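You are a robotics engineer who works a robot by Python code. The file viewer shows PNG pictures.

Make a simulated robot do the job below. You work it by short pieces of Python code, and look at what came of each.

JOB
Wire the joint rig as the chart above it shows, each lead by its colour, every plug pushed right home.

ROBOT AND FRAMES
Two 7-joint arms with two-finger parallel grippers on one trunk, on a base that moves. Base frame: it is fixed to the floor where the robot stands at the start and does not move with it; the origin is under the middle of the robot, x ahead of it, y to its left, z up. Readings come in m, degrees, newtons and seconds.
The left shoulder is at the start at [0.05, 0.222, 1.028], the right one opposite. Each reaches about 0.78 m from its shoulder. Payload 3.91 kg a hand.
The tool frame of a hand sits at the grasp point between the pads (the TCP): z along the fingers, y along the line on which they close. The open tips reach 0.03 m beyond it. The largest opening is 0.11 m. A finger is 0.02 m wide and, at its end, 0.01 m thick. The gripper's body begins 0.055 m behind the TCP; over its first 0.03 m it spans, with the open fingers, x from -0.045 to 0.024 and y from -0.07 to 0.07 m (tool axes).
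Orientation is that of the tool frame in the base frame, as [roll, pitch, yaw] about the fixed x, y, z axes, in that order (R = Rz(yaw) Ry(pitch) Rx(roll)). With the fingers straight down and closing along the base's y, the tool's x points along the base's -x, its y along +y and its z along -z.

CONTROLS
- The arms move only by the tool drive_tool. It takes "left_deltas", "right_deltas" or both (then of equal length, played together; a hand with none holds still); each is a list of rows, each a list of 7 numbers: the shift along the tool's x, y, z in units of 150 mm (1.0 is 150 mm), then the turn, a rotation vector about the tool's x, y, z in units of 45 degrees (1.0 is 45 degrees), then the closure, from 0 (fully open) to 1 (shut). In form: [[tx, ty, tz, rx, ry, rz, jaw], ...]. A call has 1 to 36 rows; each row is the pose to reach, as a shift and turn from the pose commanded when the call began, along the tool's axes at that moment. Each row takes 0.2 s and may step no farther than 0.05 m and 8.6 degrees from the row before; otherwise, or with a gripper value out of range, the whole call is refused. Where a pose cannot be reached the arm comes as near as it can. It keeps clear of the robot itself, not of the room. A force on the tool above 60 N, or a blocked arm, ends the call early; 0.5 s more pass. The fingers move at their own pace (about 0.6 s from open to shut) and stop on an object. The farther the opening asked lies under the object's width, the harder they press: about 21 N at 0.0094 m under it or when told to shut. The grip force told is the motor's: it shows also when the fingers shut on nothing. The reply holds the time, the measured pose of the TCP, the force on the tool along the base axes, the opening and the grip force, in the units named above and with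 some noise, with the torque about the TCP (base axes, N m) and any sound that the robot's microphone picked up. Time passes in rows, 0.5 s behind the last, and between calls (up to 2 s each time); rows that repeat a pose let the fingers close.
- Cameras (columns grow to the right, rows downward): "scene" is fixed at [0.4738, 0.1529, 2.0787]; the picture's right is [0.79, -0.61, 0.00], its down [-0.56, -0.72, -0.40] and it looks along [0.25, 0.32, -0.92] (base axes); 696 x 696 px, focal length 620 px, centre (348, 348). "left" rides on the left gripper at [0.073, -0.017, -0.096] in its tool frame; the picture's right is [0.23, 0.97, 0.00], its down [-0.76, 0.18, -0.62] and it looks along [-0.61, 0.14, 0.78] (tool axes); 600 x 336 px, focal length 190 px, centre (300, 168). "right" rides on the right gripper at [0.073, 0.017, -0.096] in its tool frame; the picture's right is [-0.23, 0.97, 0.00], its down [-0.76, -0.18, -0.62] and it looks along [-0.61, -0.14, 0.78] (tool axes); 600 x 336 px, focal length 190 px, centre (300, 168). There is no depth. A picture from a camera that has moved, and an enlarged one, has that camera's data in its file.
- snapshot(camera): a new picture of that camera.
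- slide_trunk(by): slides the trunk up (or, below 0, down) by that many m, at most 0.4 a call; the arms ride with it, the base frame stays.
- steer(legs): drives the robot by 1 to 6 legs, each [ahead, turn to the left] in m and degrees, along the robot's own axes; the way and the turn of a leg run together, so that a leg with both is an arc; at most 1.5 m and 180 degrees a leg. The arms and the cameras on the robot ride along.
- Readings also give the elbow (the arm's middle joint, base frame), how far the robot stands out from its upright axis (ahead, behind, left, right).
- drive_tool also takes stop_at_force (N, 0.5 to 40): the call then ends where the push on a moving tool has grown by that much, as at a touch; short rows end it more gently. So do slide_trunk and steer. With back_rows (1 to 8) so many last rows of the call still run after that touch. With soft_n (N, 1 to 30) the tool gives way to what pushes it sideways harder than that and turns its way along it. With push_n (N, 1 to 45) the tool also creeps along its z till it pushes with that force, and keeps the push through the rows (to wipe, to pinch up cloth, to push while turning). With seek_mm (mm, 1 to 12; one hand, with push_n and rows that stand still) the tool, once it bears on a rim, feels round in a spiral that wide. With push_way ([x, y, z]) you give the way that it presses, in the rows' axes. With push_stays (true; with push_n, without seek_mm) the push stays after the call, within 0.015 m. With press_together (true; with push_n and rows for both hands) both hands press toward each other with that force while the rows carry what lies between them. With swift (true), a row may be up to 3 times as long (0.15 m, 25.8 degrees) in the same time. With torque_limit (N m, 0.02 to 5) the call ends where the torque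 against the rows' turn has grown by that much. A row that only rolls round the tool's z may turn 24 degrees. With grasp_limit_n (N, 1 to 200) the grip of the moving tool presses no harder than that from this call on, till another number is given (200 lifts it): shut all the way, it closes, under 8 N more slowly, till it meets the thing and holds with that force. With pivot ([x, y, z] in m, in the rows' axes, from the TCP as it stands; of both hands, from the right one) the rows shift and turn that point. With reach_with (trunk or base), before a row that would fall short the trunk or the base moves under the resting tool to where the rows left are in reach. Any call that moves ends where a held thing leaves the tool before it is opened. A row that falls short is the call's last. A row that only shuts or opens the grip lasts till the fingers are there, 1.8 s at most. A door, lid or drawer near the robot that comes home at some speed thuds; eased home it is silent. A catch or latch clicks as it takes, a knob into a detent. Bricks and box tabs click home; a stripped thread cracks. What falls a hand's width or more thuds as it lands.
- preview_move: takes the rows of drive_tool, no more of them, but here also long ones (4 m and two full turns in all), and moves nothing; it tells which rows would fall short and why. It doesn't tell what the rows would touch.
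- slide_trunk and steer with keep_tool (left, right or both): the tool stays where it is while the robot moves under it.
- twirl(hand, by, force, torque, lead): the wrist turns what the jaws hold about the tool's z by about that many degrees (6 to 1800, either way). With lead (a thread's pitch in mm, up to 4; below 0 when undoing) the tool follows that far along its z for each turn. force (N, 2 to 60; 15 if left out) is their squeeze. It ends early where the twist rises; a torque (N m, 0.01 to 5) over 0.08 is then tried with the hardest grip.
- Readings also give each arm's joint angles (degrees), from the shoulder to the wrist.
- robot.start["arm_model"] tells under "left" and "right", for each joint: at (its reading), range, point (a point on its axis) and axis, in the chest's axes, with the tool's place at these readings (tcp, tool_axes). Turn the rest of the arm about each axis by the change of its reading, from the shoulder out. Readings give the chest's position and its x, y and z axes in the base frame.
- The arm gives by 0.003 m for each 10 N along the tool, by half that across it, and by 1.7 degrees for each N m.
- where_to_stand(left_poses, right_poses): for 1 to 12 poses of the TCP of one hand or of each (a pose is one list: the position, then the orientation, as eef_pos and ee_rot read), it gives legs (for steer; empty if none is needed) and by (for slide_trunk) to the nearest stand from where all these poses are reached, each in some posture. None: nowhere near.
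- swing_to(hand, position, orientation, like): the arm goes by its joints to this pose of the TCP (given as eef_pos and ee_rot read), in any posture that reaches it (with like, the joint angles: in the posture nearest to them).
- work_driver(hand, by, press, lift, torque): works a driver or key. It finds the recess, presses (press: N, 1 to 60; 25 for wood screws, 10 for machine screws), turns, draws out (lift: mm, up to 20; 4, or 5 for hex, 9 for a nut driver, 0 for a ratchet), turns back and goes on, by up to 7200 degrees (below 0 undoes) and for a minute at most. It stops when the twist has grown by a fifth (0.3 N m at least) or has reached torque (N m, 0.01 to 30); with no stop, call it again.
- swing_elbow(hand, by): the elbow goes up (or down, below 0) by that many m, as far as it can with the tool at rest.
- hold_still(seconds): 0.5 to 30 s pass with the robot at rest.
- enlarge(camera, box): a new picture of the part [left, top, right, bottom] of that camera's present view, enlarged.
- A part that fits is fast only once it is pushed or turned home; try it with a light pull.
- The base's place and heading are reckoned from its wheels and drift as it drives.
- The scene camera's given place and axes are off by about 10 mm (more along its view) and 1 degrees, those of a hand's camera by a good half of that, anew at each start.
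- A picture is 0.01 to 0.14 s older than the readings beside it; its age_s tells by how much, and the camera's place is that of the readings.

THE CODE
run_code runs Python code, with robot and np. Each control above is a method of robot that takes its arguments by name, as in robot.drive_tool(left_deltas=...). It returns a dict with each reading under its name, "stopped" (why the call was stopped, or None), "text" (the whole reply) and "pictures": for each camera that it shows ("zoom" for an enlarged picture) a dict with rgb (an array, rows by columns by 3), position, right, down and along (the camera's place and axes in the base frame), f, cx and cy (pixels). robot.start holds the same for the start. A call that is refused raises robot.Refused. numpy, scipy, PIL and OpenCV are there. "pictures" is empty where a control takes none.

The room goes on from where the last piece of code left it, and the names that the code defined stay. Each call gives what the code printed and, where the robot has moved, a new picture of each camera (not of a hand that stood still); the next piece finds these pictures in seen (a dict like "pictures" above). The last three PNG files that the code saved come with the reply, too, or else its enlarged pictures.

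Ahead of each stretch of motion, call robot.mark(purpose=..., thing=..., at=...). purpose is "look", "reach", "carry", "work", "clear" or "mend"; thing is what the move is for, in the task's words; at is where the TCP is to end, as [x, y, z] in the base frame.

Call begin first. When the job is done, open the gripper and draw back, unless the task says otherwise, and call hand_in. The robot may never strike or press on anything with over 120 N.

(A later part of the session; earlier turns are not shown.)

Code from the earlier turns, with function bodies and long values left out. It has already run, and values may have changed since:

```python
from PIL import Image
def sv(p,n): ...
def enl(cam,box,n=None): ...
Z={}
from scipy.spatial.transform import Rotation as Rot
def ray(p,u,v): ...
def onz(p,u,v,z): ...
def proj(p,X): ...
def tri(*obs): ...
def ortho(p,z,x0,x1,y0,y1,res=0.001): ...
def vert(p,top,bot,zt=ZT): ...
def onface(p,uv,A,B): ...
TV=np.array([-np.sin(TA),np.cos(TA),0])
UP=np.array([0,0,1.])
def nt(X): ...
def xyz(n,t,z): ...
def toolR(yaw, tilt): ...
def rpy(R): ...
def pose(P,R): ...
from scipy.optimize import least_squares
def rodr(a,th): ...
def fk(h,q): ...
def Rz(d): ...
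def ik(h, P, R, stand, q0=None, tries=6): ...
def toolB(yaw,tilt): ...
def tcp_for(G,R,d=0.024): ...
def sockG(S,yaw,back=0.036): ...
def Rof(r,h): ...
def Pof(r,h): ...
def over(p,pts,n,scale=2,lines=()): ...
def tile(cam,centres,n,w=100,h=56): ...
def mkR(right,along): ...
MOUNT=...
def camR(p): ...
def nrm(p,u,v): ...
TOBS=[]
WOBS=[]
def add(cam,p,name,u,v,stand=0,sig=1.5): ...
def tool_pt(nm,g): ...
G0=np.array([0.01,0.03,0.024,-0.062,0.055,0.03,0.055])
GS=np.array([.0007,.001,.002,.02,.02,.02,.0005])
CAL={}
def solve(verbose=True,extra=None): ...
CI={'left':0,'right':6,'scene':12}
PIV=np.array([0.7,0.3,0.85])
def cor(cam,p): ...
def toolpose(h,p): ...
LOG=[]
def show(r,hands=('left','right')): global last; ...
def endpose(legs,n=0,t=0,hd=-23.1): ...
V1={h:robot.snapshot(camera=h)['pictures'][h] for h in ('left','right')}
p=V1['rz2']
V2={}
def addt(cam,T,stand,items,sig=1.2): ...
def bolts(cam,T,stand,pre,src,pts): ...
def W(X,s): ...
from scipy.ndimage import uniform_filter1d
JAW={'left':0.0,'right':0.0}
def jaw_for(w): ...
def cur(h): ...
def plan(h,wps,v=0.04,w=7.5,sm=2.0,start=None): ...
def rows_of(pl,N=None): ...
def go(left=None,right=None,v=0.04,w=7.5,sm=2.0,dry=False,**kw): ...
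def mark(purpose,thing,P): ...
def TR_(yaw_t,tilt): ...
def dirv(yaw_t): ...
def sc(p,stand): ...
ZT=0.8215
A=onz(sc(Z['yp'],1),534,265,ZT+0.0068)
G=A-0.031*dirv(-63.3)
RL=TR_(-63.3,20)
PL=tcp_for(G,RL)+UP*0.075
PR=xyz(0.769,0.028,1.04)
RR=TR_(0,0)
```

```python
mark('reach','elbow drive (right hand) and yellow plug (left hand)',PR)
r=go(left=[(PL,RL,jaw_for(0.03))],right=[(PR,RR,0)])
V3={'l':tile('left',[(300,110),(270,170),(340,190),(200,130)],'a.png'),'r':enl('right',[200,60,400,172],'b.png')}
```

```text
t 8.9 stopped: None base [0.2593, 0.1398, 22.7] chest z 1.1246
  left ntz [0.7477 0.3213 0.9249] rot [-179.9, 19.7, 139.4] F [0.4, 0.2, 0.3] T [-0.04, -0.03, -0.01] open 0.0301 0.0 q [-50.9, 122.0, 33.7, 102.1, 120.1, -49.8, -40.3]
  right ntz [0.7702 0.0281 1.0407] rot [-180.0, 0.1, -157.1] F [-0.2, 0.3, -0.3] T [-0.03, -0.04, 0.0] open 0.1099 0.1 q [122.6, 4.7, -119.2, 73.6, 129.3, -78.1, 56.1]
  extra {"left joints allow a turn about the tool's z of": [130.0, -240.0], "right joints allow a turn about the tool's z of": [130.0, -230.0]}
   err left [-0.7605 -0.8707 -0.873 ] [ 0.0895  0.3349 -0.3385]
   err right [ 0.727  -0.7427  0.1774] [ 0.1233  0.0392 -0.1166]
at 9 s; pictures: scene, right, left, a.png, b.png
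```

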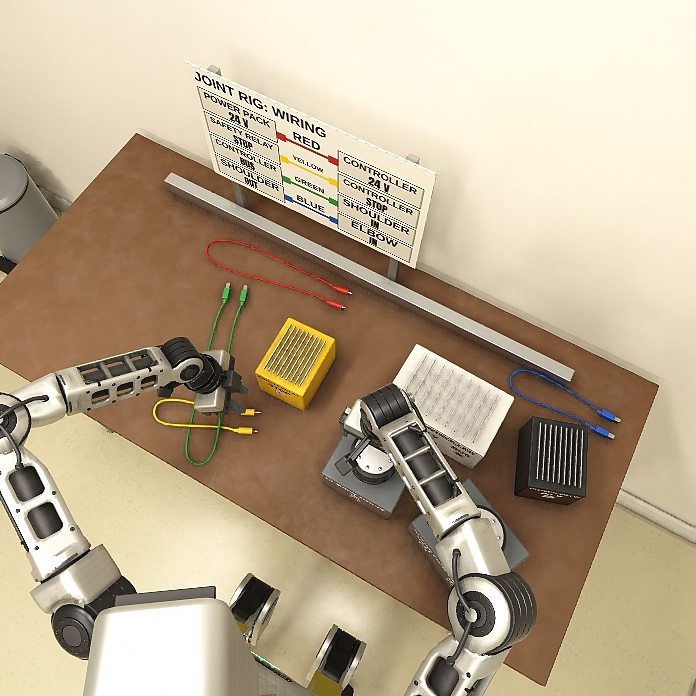

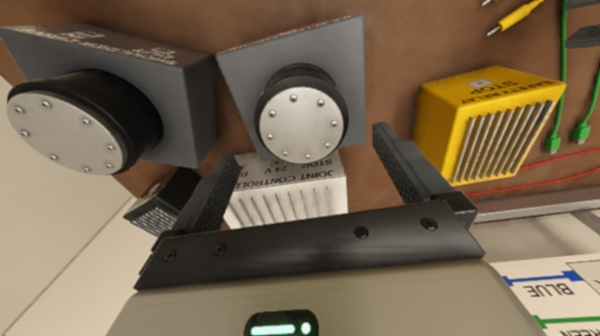

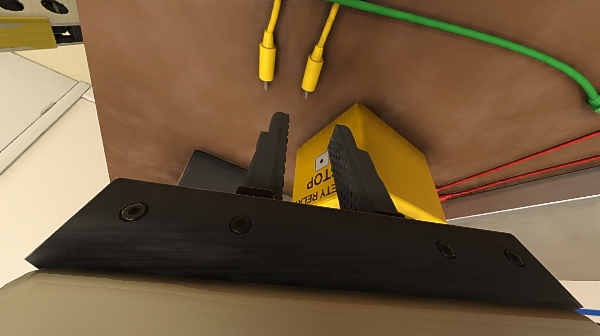

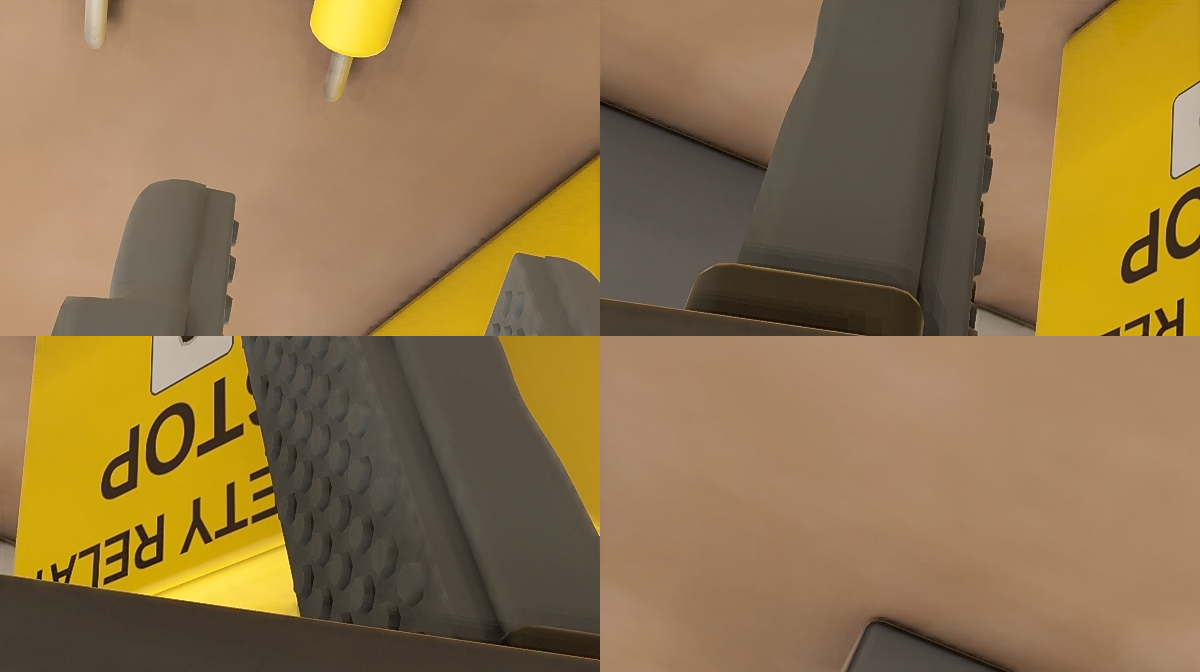

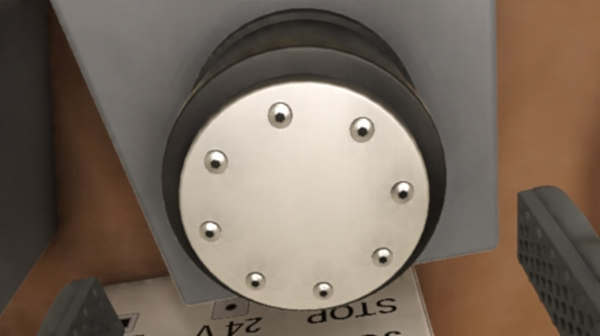

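```python
for h in ('left','right'):
    print(h,r['pictures'][h]['position'],seen[h]['position'],robot.snapshot(camera=h)['pictures'][h]['position'],toolpose(h,r['pictures'][h])[0]-Pof(r,h))
V3['l2']=tile('left',[(290,70),(322,160),(360,110),(290,30)],'a.png')
V3['r2']=tile('right',[(480,85),(500,25),(60,30),(150,45)],'b.png')
```

```text
Traceback (most recent call last):
  File "code20", line 3, in <module>
    print(h,r['pictures'][h]['position'],seen[h]['position'],robot.snapshot(camera=h)['pictures'][h]['position'],toolpose(h,r['pictures'][h])[0]-Pof(r,h))
            ~~~~~~~~~~~~~^^^
KeyError: 'left'
at 9 s; pictures: none, as the robot has not moved
```

```python
print(r['pictures'].keys())
for h in ('left','right'):
    print(h,V3['l'][0]['position'],V3['r']['position'],seen[h]['position'],robot.snapshot(camera=h)['pictures'][h]['position'],toolpose(h,seen[h])[0]-Pof(r,h))
V3['l2']=tile('left',[(290,70),(322,160),(360,110),(290,30)],'a.png')
V3['r2']=tile('right',[(480,85),(500,25),(60,30),(150,45)],'b.png')
```

```text
dict_keys([])
left [0.4749 0.6404 0.9908] [0.624  0.3142 1.136 ] [0.4749 0.6404 0.9908] [0.4749 0.6404 0.9908] [ 0.0005 -0.0011  0.0001]
right [0.4749 0.6404 0.9908] [0.624  0.3142 1.136 ] [0.624  0.3142 1.136 ] [0.624  0.3142 1.136 ] [-0.0001 -0.0009 -0.0005]
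at 9 s; pictures: a.png, b.png
```

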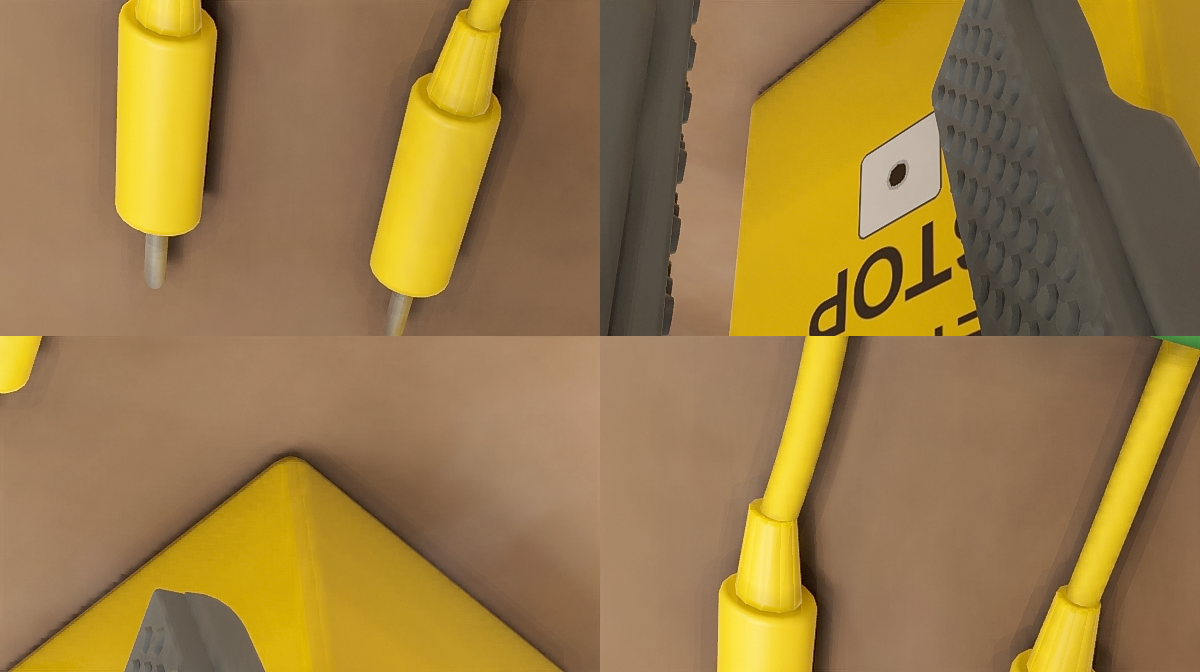

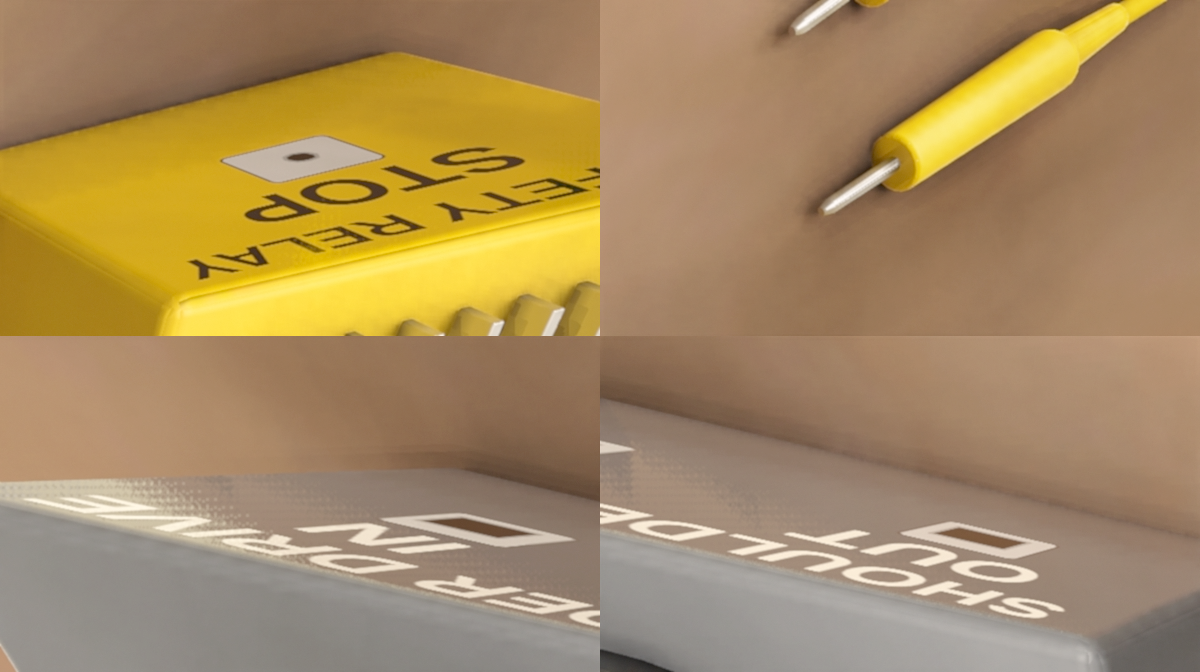

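```python
from scipy.sparse import lil_matrix
VS=np.array([.0006]*3+[.0015]*3)
def vkey(cam,pos): return (cam,)+tuple(np.round(pos,4))
def solve(verbose=True,extra=None):
    names=sorted({o[2] for o in WOBS});stands=sorted({o[1] for o in WOBS}-{0});views=sorted({vkey(o[0],o[3]) for o in WOBS if o[0]!='scene'})
    L0=[]
    for nm in names:
        if nm in CAL.get('L',{}): L0.append(CAL['L'][nm]);continue
        A=np.zeros((3,3));b=np.zeros(3)
        for o in WOBS:
            if o[2]==nm:
                d=o[4]@np.r_[o[5],1];d/=np.linalg.norm(d);M=np.eye(3)-np.outer(d,d);A+=M;b+=M@o[3]
        A[2,2]+=1e-3;b[2]+=0.87e-3
        L0.append(np.linalg.solve(A,b))
    ns=len(stands);nv=len(views);i1=25+6*ns;i2=i1+6*nv
    x0=np.concatenate([CAL['x']]+[CAL['S'].get(s,np.zeros(6)) for s in stands]+[CAL.get('V',{}).get(v,np.zeros(6)) for v in views]+[np.ravel(L0)])
    oc=np.array([CI[o[0]]//6 for o in WOBS]);ol=np.array([names.index(o[2]) for o in WOBS]);osd=np.array([0 if o[1]==0 else 1+stands.index(o[1]) for o in WOBS])
    ov=np.array([0 if o[0]=='scene' else 1+views.index(vkey(o[0],o[3])) for o in WOBS])
    op=np.array([o[3] for o in WOBS]);oR=np.array([o[4] for o in WOBS]);ou=np.array([o[5] for o in WOBS]);osg=np.array([o[6] for o in WOBS])
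    def res(x,split=False):
        D=x[:18].reshape(3,6);DR=Rot.from_rotvec(D[:,3:]).as_matrix();g=x[18:25]
        Sx=np.vstack([np.zeros((1,6)),x[25:i1].reshape(-1,6)]);SR=Rot.from_rotvec(Sx[:,3:]).as_matrix();L=x[i2:].reshape(-1,3)
        Vx=np.vstack([np.zeros((1,6)),x[i1:i2].reshape(-1,6)]);VR=Rot.from_rotvec(Vx[:,3:]).as_matrix()
        rt=[]
        for h,nm,uv in TOBS:
            k=CI[h]//6;X=DR[k].T@(MOUNT[h][1].T@(tool_pt(nm,g)-MOUNT[h][0])-D[k,:3]);rt.append((X[:2]/X[2]-uv)*1143/2.0)
        X=np.einsum('nij,nj->ni',SR[osd],L[ol]-PIV)+PIV+Sx[osd,:3]
        X=np.einsum('nji,nj->ni',VR[ov],X-op-Vx[ov,:3])
        X=np.einsum('nji,nj->ni',oR,X)-D[oc,:3];X=np.einsum('nji,nj->ni',DR[oc],X)
        rw=(X[:,:2]/X[:,2:]-ou)/osg[:,None]
        pr=np.r_[(D[:2,:3]/0.008).ravel(),(D[:2,3:]/0.012).ravel(),D[2,:3]/0.012,D[2,3:]/0.018,(g-G0)/GS,(Sx[1:]/np.array([.02,.02,.0005,.0007,.0007,.03])).ravel(),(L[:,2]-0.86)/0.3,(Vx[1:]/VS).ravel()]
        ex=extra(dict(zip(names,L))) if extra else []
        if split: return np.array(rt),rw
        return np.r_[np.ravel(rt),rw.ravel(),pr,ex]
    o=least_squares(res,x0,x_scale=0.01,loss='soft_l1',f_scale=2.0,max_nfev=25);x=o.x
    CAL['x']=x[:25];CAL['S']={s:x[25+6*i:31+6*i] for i,s in enumerate(stands)};CAL['L']=dict(zip(names,x[i2:].reshape(-1,3)));CAL['V']=dict(zip(views,x[i1:i2].reshape(-1,6)))
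    sd=np.sqrt(np.diag(np.linalg.inv(o.jac.T@o.jac)));CAL['Lsd']=dict(zip(names,sd[i2:].reshape(-1,3)))
    if verbose:
        rt,rw=res(x,True)
        for c,k in CI.items(): print(c,x[k:k+3]*1000,np.degrees(x[k+3:k+6]),'sd',np.round(sd[k:k+3]*1000,1),np.round(np.degrees(sd[k+3:k+6]),2))
        print('g',x[18:25],'tool rms %.2f world rms %.2f'%(np.sqrt((rt**2).mean()),np.sqrt((rw**2).mean())),CAL['S'],'view rms',np.sqrt((x[i1:i2].reshape(-1,6)**2).mean(0))*1000)
        for ob,r_ in zip(WOBS,rw):
            if np.abs(r_).max()>2.5: print('  big',ob[:3],r_)
def LM(nm,s): return W(CAL['L'][nm],s)
def pl(s,*nms):
    for k in nms: print(k,nt(LM(k,s)),np.round(CAL['Lsd'][k]*1000,1))
bolts('right',[V3['r']],1,'eb',Z['el'],[(279,117),(361,131),(402,193),(383,259),(324,293),(255,283),(210,233),(215,164)])
add('right',V3['r'],'c_24',231,309,1,1.2)
addt('left',V3['l2'],1,[('yA0',(155,286)),('rel_s',(897,174))],2)
addt('left',V3['l'],1,[('yB0',(333,99))],2)
addt('right',V3['r2'],1,[('rel_s',(300,157)),('yB0',(822,212)),('yA0',(793,34)),('sh_in',(478,529)),('sh_out',(981,539))],2)
solve();pl(1,'yA0','yB0','rel_s','c_stop','c_24','c_bus','el_in','sh_in','sh_out')
print(nt(np.mean([LM('eb%d'%i,1) for i in range(8)],0)))
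pc=cor('right',V3['r']);print(np.linalg.norm(onz(pc,162,195,0.972)-onz(pc,446,178,0.972)))
```

```text
[5, 6, 7, 0, 1, 2, 3, 4]
left [-6.1738  4.064  13.2748] [-0.2048 -0.2839  0.7687] sd [0.2 0.7 1.2] [0.13 0.08 0.05]
right [-0.7218 -4.6287 -8.4846] [ 0.1823 -0.1087 -0.1528] sd [0.2 0.7 1.3] [0.12 0.08 0.07]
scene [-1.6446 -0.2261  7.6873] [-0.3656  0.9142 -0.1976] sd [3.8 3.1 2.5] [0.15 0.18 0.2 ]
g [ 0.0097  0.0297  0.0233 -0.0637  0.0459  0.0252  0.0556] tool rms 0.46 world rms 0.35 {1: array([ 0.0035, -0.0018,  0.0001, -0.    ,  0.    , -0.0055])} view rms [0.2054 0.2637 0.1624 0.3964 0.5358 0.5128]
yA0 [0.729  0.2688 0.8271] [1.6 1.1 1.5]
yB0 [0.7646 0.2863 0.8268] [1.6 1.1 1.5]
rel_s [0.8103 0.2628 0.8701] [1.6 1.2 1.4]
c_stop [0.8785 0.0288 0.8706] [2.2 1.4 3.4]
c_24 [ 0.8754 -0.0411  0.8704] [2.2 1.3 2.6]
c_bus [ 0.8723 -0.1112  0.8697] [2.3 1.3 2.3]
el_in [0.6978 0.0281 0.8704] [1.7 1.  1.8]
sh_in [ 0.6473 -0.1972  0.8695] [2.1 1.  1.7]
sh_out [ 0.6816 -0.125   0.8696] [2.  1.  1.7]
[0.7678 0.0274 0.9829]
0.08949058500918013
at 9 s; pictures: none, as the robot has not moved
```

```python
PR=xyz(0.768,0.0274,0.957)
mark('reach','elbow drive',PR)
r=go(right=[(PR,RR,0)],v=0.03)
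def grip(h,w,**kw):
    j=jaw_for(w);r=robot.drive_tool(**{h+'_deltas':[[0,0,0,0,0,0,j]]},**kw);JAW[h]=j;show(r,(h,));return r
r=grip('right',0.07)
mark('carry','elbow drive, clear of the controller sockets',xyz(0.685,0.105,0.965))
P,R=cur('right')
r=go(right=[(P+UP*0.008,R,None)],v=0.004,sm=1,stop_at_force=35)
```

```text
t 10.2 stopped: None base [0.2593, 0.1398, 22.7] chest z 1.1245
  right ntz [0.7694 0.0288 0.9554] rot [-179.9, 0.2, -157.1] F [0.0, -1.4, 0.3] T [-0.02, 0.01, -0.01] open 0.1099 0.0 q [115.4, 4.0, -123.5, 77.7, 123.9, -68.1, 59.3]
  extra {"right joints allow a turn about the tool's z of": [130.0, -230.0]}
   err right [-0.6812 -0.6054 -1.1709] [ 0.0431  0.0629 -0.1451]
t 10.8 stopped: None base [0.2593, 0.1398, 22.7] chest z 1.1245
  right ntz [0.7694 0.029  0.9554] rot [-180.0, 0.2, -157.1] F [-1.2, 1.0, 0.9] T [0.01, 0.0, -0.04] open 0.0898 20.6 q [115.4, 4.0, -123.5, 77.7, 123.9, -68.1, 59.3]
  extra {'left_mean force': [-0.14, 0.21, -0.43], 'right_mean force': [-0.08, 0.42, 0.13], "right joints allow a turn about the tool's z of": [130.0, -230.0]}
t 12.0 stopped: None base [0.2593, 0.1398, 22.7] chest z 1.1237
  right ntz [0.7694 0.0269 0.9575] rot [-179.9, -0.2, -156.9] F [-0.5, 1.0, -17.6] T [-0.05, -0.04, 0.02] open 0.0899 21.4 q [116.3, 3.5, -124.4, 77.6, 125.4, -67.9, 58.7]
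  extra {"right joints allow a turn about the tool's z of": [130.0, -230.0]}
   err right [ 0.3039 -0.1873 -6.3092] [-0.3729  0.1007 -0.1005]
at 12 s; pictures: scene, right
```

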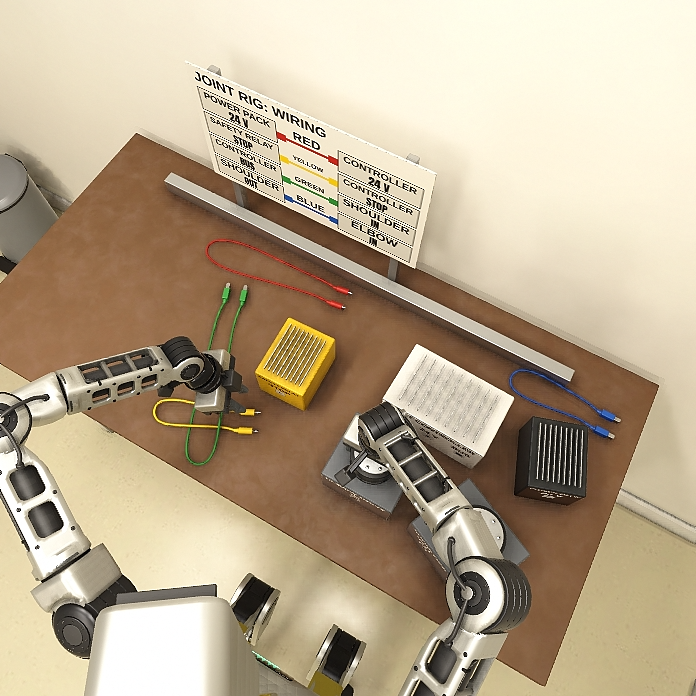

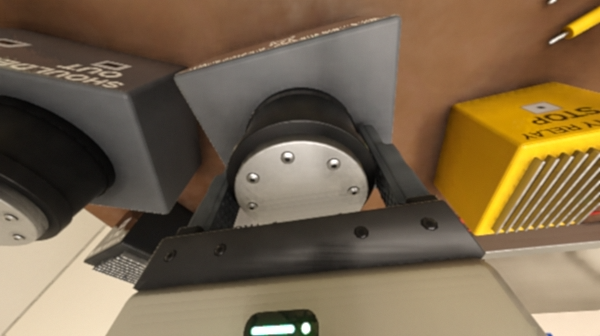

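```python
pa=robot.snapshot(camera='right')['pictures']['right']
P,R=cur('right')
r=go(right=[(P+UP*0.006,R,None)],v=0.004,sm=1,stop_at_force=18)
pb=robot.snapshot(camera='right')['pictures']['right']
Image.fromarray(np.vstack([pa['rgb'],pb['rgb']]).astype(np.uint8)).save('a.png')
```

```text
t 13.0 stopped: None base [0.2594, 0.1398, 22.7] chest z 1.1239
  right ntz [0.7698 0.0276 0.9651] rot [180.0, 0.0, -157.0] F [-0.3, 1.0, -18.0] T [0.1, 0.04, 0.04] open 0.0898 21.0 q [116.9, 3.8, -123.9, 77.7, 125.5, -68.6, 58.7]
  extra {"right joints allow a turn about the tool's z of": [130.0, -230.0]}
   err right [1.4935 1.0033 0.992 ] [ 0.3094 -0.1764  0.071 ]
at 13 s; pictures: scene, right, a.png
```

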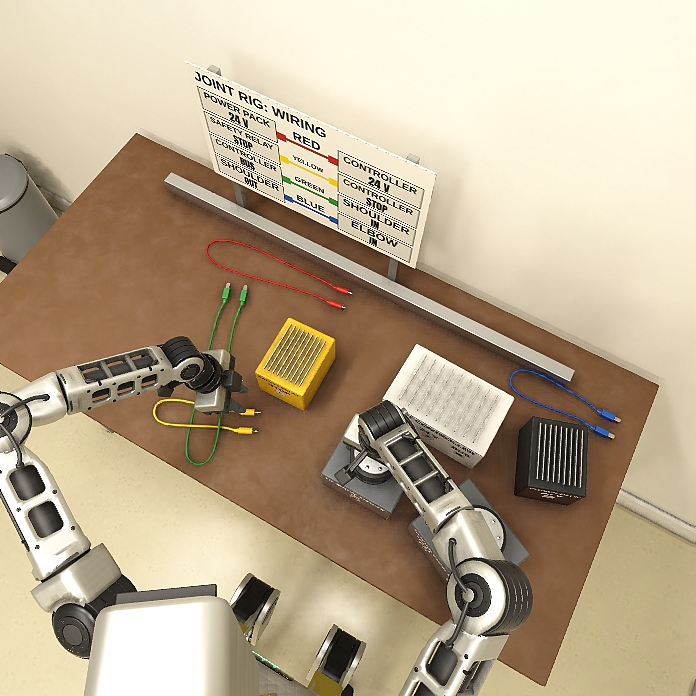

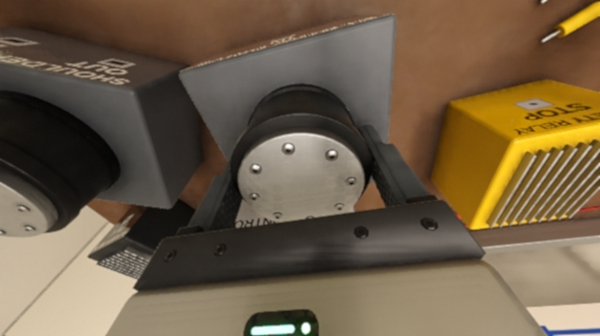

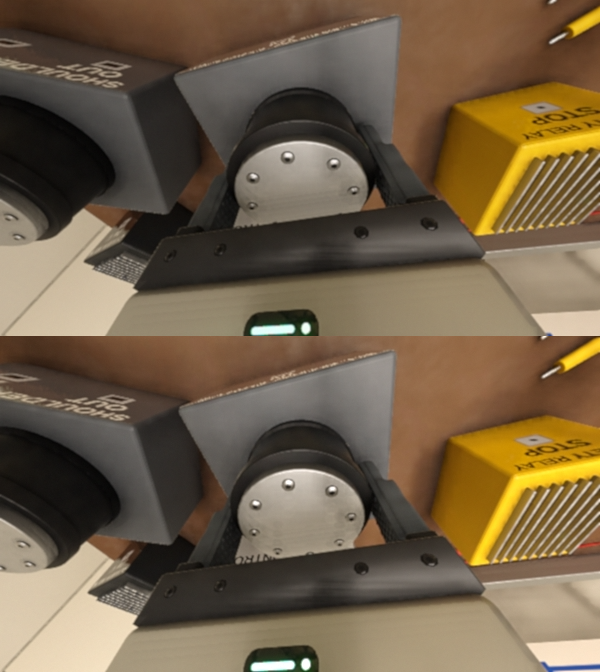

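```python
sa=enl('scene',[300,420,420,540])
P,R=cur('right')
r=go(right=[(P+TV*0.012,R,None)],v=0.004,sm=1,stop_at_force=25)
sb=enl('scene',[300,420,420,540])
Image.fromarray(np.hstack([sa['rgb'],sb['rgb']]).astype(np.uint8)).save('a.png')
```

```text
t 14.3 stopped: None base [0.2594, 0.1397, 22.7] chest z 1.1251
  right ntz [0.7696 0.0345 0.9675] rot [-179.4, 0.0, -157.2] F [2.9, -10.3, -13.7] T [-0.23, -0.07, -0.02] open 0.0896 21.0 q [116.5, 2.1, -123.3, 75.6, 125.6, -69.9, 59.1]
  extra {"right joints allow a turn about the tool's z of": [130.0, -230.0]}
   err right [ 0.9672 -5.0131  2.506 ] [-0.6011 -0.1803 -0.2254]
at 14 s; pictures: scene, right, a.png
```

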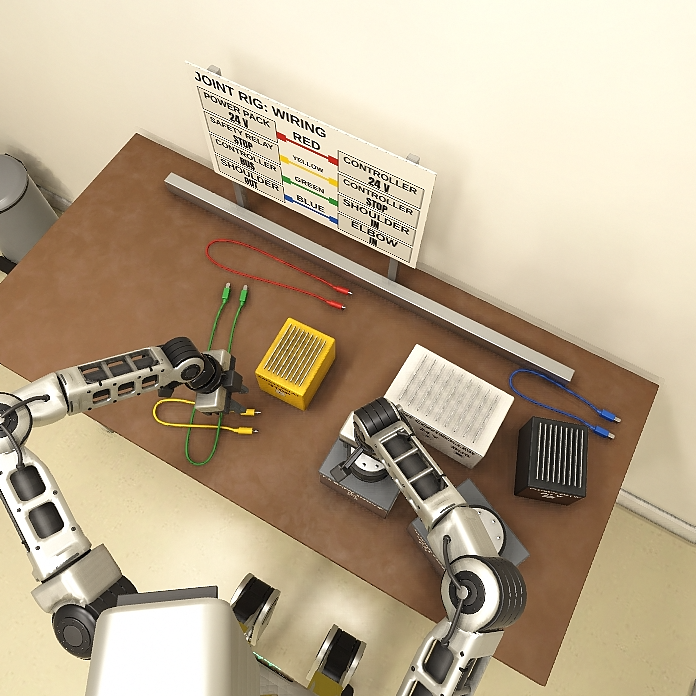

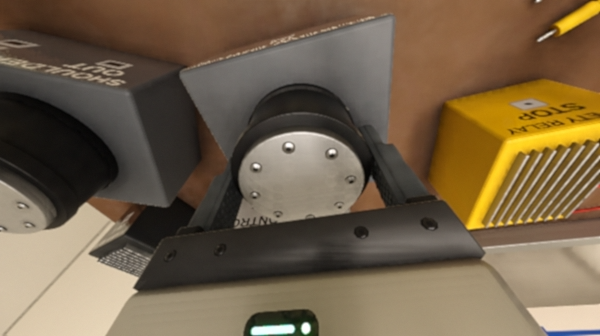

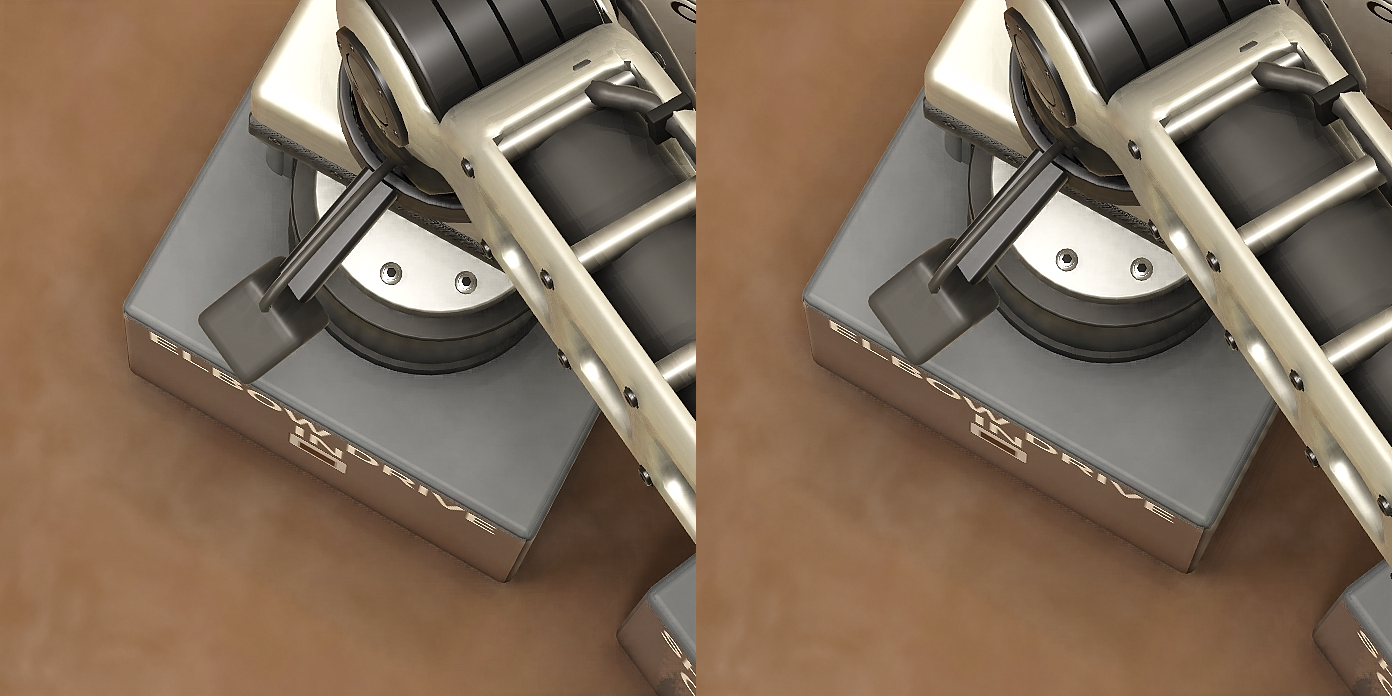

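```python
pa=robot.snapshot(camera='right')['pictures']['right']
P,R=cur('right')
r=go(right=[(P+xyz(-0.03,0.03,0),R,None)],v=0.008,sm=1)
pb=robot.snapshot(camera='right')['pictures']['right']
Image.fromarray(np.vstack([pa['rgb'],pb['rgb']]).astype(np.uint8)).save('a.png')
```

```text
t 15.9 stopped: None base [0.2593, 0.1397, 22.7] chest z 1.1244
  right ntz [0.7426 0.0665 0.9679] rot [-179.9, 0.6, -157.5] F [8.6, -5.1, -13.4] T [0.22, -0.17, -0.11] open 0.0899 20.9 q [117.8, -0.9, -121.5, 79.0, 125.3, -68.1, 65.5]
  extra {"right joints allow a turn about the tool's z of": [120.0, -240.0]}
   err right [ 1.7607  0.3966 -0.2173] [ 0.5544 -0.286  -0.111 ]
at 16 s; pictures: scene, right, a.png
```

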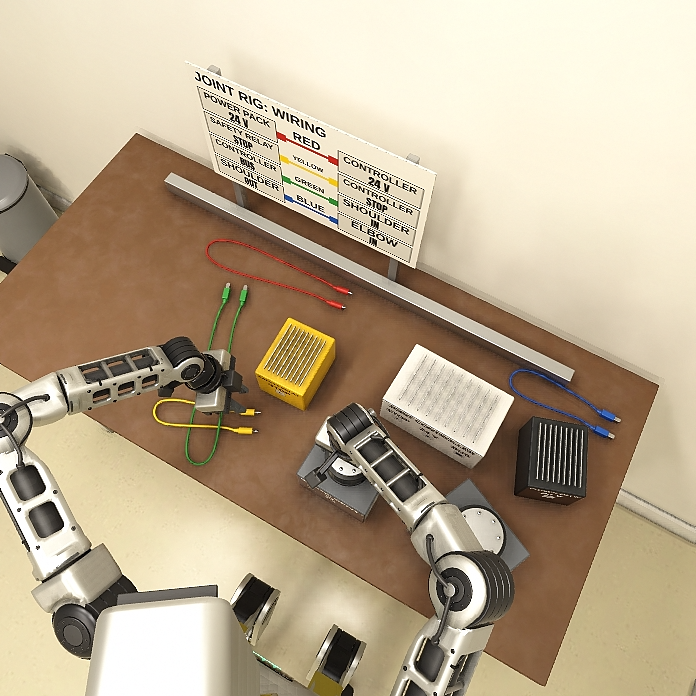

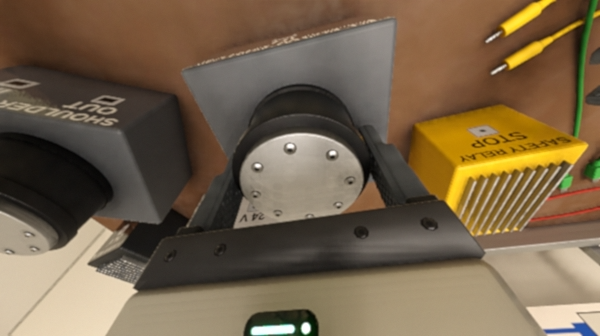

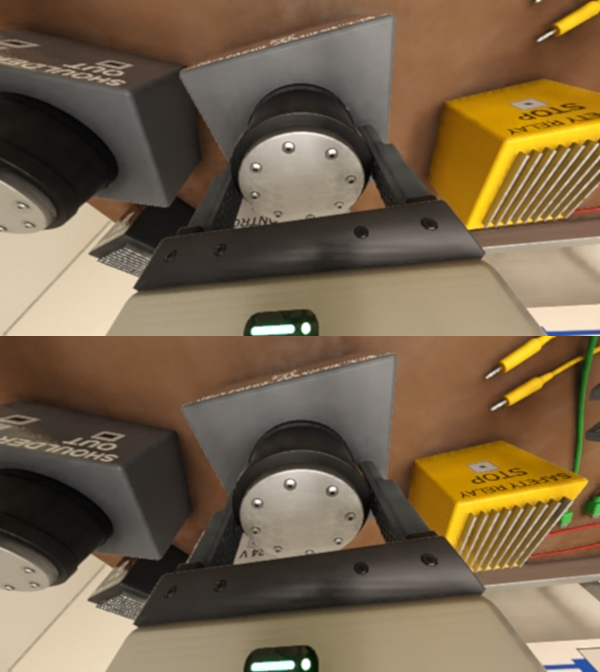

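```python
P,R=cur('right')
T=xyz(0.688,0.103,P[2])
r=go(right=[(T,R,None)],v=0.012,sm=1.5)
P,R=cur('right')
PK=xyz(0.70,-0.17,1.10)
mark('clear','elbow drive',PK)
F=np.array(r['right_wrist_force']);rel=P+F*np.array([0.00025,0.00025,0.0003])
robot.drive_tool(right_deltas=[list(R.T@(rel-P)/0.15)+[0,0,0,JAW['right']]]+[list(R.T@(rel-P)/0.15)+[0,0,0,0]]*2);JAW['right']=0
P,R=cur('right')
r=go(right=[(P+UP*0.09,R,0),(PK,TR_(25,10),0)])
```

```text
t 17.9 stopped: None base [0.2594, 0.1397, 22.7] chest z 1.1242
  right ntz [0.6894 0.1024 0.9686] rot [-179.9, 0.7, -157.3] F [11.5, -6.4, -10.2] T [0.25, -0.02, 0.02] open 0.0888 21.0 q [122.0, -5.7, -120.0, 85.8, 127.5, -64.5, 74.2]
  extra {"right joints allow a turn about the tool's z of": [110.0, -250.0]}
   err right [ 1.3941 -0.378   3.1317] [ 0.2315 -0.2167  0.2205]
t 21.6 stopped: None base [0.2593, 0.1398, 22.7] chest z 1.1251
  right ntz [ 0.6982 -0.1692  1.101 ] rot [-179.8, 10.1, -132.1] F [0.2, 0.0, 0.1] T [0.01, 0.0, -0.02] open 0.1097 0.0 q [139.7, 48.5, -119.1, 110.7, 117.5, -81.0, 29.2]
  extra {"right joints allow a turn about the tool's z of": [150.0, -200.0]}
   err right [-0.9807  0.2518  1.1625] [-0.169  -0.0613 -0.2537]
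at 22 s; pictures: scene, right
```

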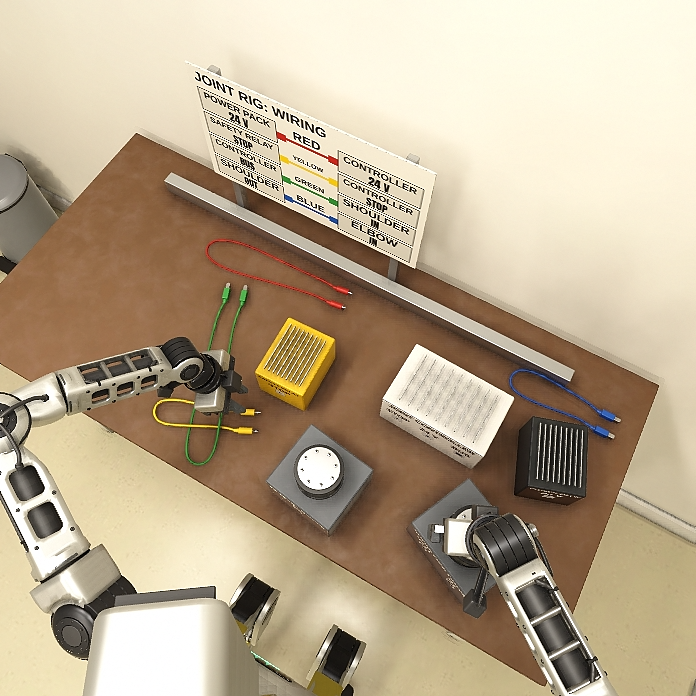

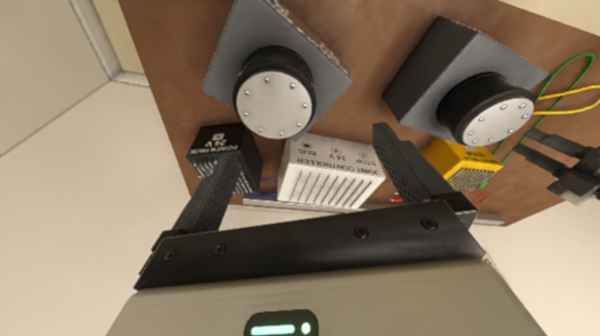

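```python
V4={'r':tile('right',[(335,155),(222,145),(272,105),(495,122)],'a.png')}
V4['s']=enl('scene',[260,420,380,540],'b.png')
pc=cor('left',V3['l2'][0]);pd=cor('left',V3['l2'][3])
zc=0.827
tipB=onz(cor('left',V3['l'][0]),333,99,zc);rearB=onz(pd,1081-600,596-336,zc);d=nt(tipB-rearB);print(nt(tipB),nt(rearB),np.linalg.norm(d),np.degrees(np.arctan2(d[1],d[0])))
tipA=onz(pc,155,286,zc);rearA=onz(pd,774-600,511-336,zc);d=nt(tipA-rearA);print(nt(tipA),nt(rearA),np.linalg.norm(d),np.degrees(np.arctan2(d[1],d[0])))
print(np.linalg.norm(onz(pc,117,100,zc)-onz(pc,211,106,zc)))
```

```text
[0.7644 0.2859 0.827 ] [0.7415 0.3316 0.827 ] 0.051074443953452085 -63.43059332375805
[0.7287 0.2682 0.827 ] [0.7055 0.3142 0.827 ] 0.05148776655946191 -63.23575938288101
0.013294326242202725
at 22 s; pictures: a.png, b.png
```

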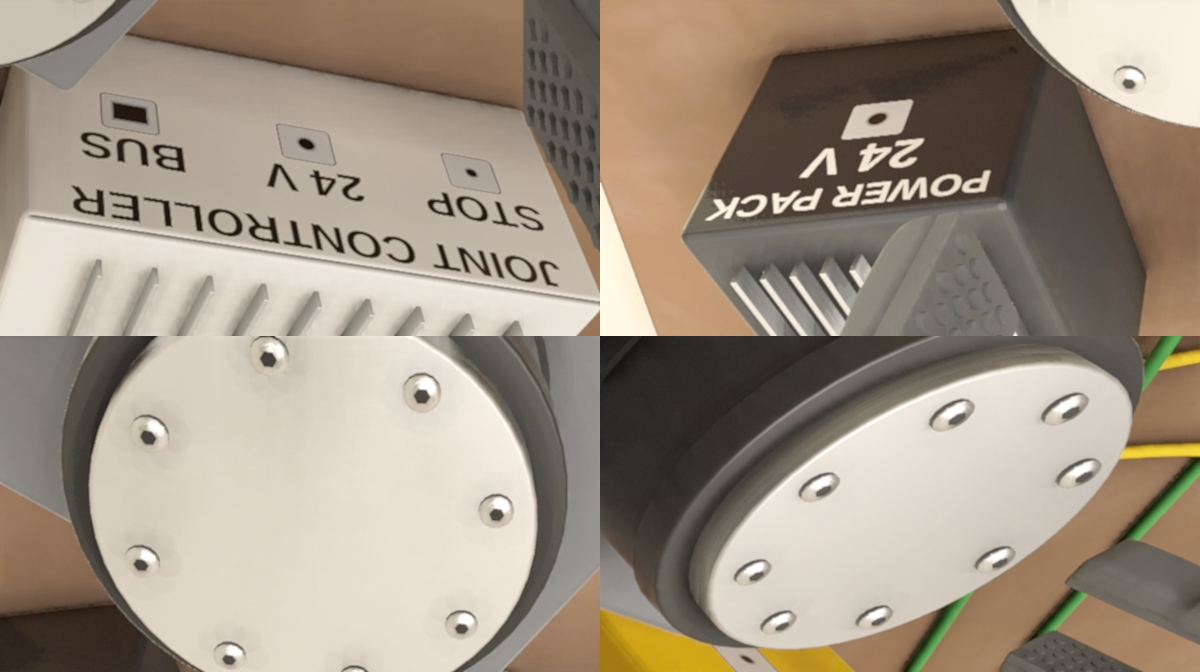

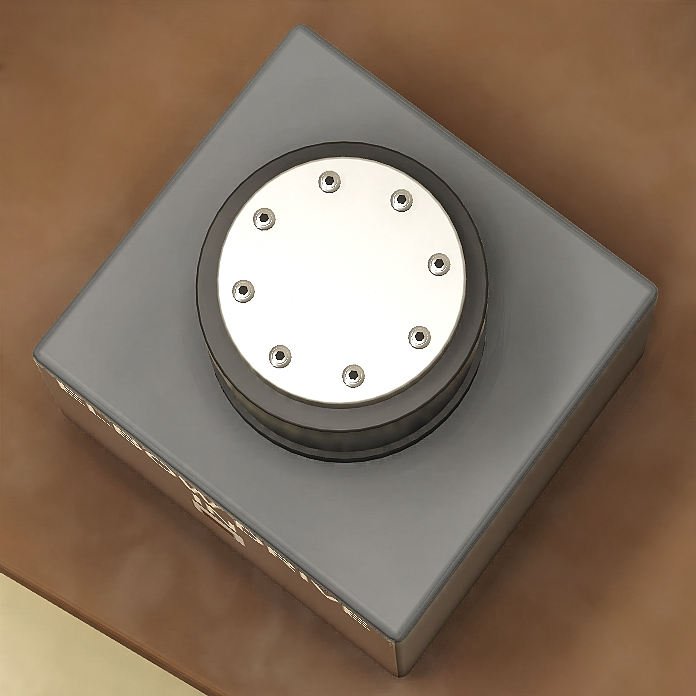

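```python
addt('right',V4['r'],1,[('c_bus',(129,113)),('c_24',(306,144)),('c_stop',(471,173)),('pp_s',(877,118))],1.2)
pp_=proj(cor('right',V4['r'][2]),np.array([LM('sb%d'%i,1) for i in range(8)]))
for U,V in [(268,359),(422,393),(497,514),(461,625),(229,656),(142,562),(148,437)]:
    k=int(np.argmin(np.linalg.norm(pp_-[U,V-336],axis=1)));add('right',V4['r'][2],'sb%d'%k,U,V-336,1,2)
solve();pl(1,'yA0','yB0','rel_s','c_stop','c_24','c_bus','pp_s')
ps=sc(V4['s'],1);print('elbow top',[nt(onz(ps,*uv,0.917)) for uv in [(34,354),(397,641),(658,290),(302,25)]],nt(onz(ps,341,278,0.983)))
def grasp_pose(tip,yaw,tilt,back=0.031,rad=0.0067,clear=0.0008):
    R=TR_(yaw,tilt);G=np.asarray(tip)-back*dirv(yaw);th=np.radians(tilt)
    d=(0.03*np.cos(th)+0.01*np.sin(th)-(rad-clear))/np.cos(th)
    return G-R[:,2]*d,R,d
tip=LM('yB0',1);PG,RG,d=grasp_pose(tip,-63.4,14);print(nt(PG),d)
mark('reach','yellow lead, first plug',PG)
r=go(left=[(PG+UP*0.03,RG,None,0.025),(PG,RG,None,0.012)],sm=1.5)
```

```text
left [-6.2264  4.1761 13.0052] [-0.203  -0.2648  0.7607] sd [0.2 0.7 1.2] [0.12 0.07 0.05]
right [-0.7458 -4.568  -8.8102] [ 0.1601 -0.0918 -0.1736] sd [0.2 0.7 1.3] [0.11 0.07 0.07]
scene [-2.7461 -0.8968  7.6159] [-0.3798  0.9483 -0.2997] sd [3.3 3.  2.3] [0.15 0.16 0.19]
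g [ 0.0097  0.0296  0.0233 -0.064   0.046   0.0253  0.0557] tool rms 0.48 world rms 0.37 {1: array([ 0.0034, -0.0021,  0.    , -0.    ,  0.0001, -0.0064])} view rms [0.2405 0.2433 0.1785 0.4597 0.5162 0.4655]
yA0 [0.729  0.2688 0.8272] [1.4 1.1 1.3]
yB0 [0.7646 0.2864 0.8269] [1.5 1.1 1.4]
rel_s [0.8103 0.2629 0.8703] [1.5 1.1 1.3]
c_stop [0.8794 0.0288 0.8691] [1.6 1.3 1.9]
c_24 [ 0.8762 -0.0413  0.8691] [1.7 1.2 1.8]
c_bus [ 0.873  -0.1115  0.8688] [1.9 1.2 1.8]
pp_s [ 0.8819 -0.2984  0.8673] [2.6 1.3 2.3]
elbow top [array([0.638 , 0.1844, 0.917 ]), array([0.6169, 0.0392, 0.917 ]), array([0.753 , 0.0194, 0.917 ]), array([0.7738, 0.1642, 0.917 ])] [0.6949 0.102  0.983 ]
[0.7479 0.3198 0.8525] 0.02641265961526741
t 23.1 stopped: None base [0.2593, 0.1398, 22.7] chest z 1.1251
  left ntz [0.7467 0.3192 0.8531] rot [179.8, 14.5, 139.9] F [-0.4, -0.2, -0.3] T [0.03, 0.03, 0.01] open 0.0301 0.1 q [-61.4, 128.8, 31.6, 99.3, 115.4, -41.3, -36.2]
  extra {"left joints allow a turn about the tool's z of": [140.0, -230.0]}
   err left [-0.0229 -0.3781  0.4524] [-0.1664 -0.3761  0.2015]
at 23 s; pictures: scene, left
```

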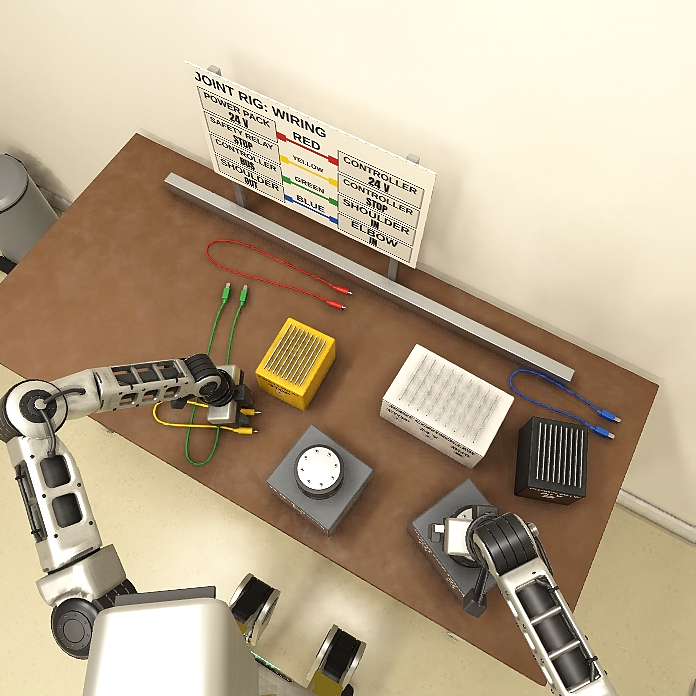

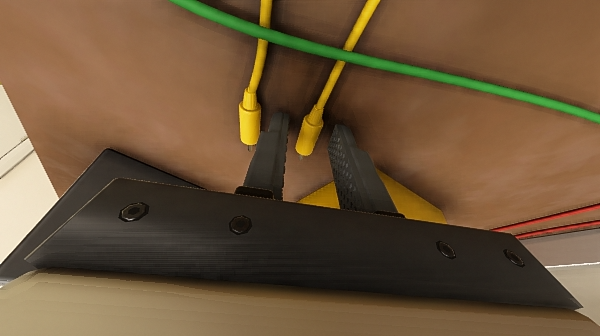

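```python
def tcam(h,p):
    # picture with the corrected camera given in the tool frame
    x=CAL['x'][CI[h]:CI[h]+6];q=dict(p);R=MOUNT[h][1]@Rot.from_rotvec(x[3:]).as_matrix()
    q['position']=MOUNT[h][0]+MOUNT[h][1]@x[:3];q['right'],q['down'],q['along']=R.T;return q
def zoom(h,u,v,n=None,w=100):
    p=enl(h,[u-w/2,v-w*0.28,u+w/2,v+w*0.28])
    if n: Image.fromarray((255*(p['rgb']/255.)**0.75).astype(np.uint8)).resize((1200,672),Image.BICUBIC).save(n)
    return p
p=zoom('left',310,135,'a.png')
pc=cor('left',p);tip=LM('yB0',1)
over(pc,[tip,tip-0.0135*dirv(-63.4),tip-0.042*dirv(-63.4)],'b.png')
```

```text
at 23 s; pictures: a.png, b.png
```

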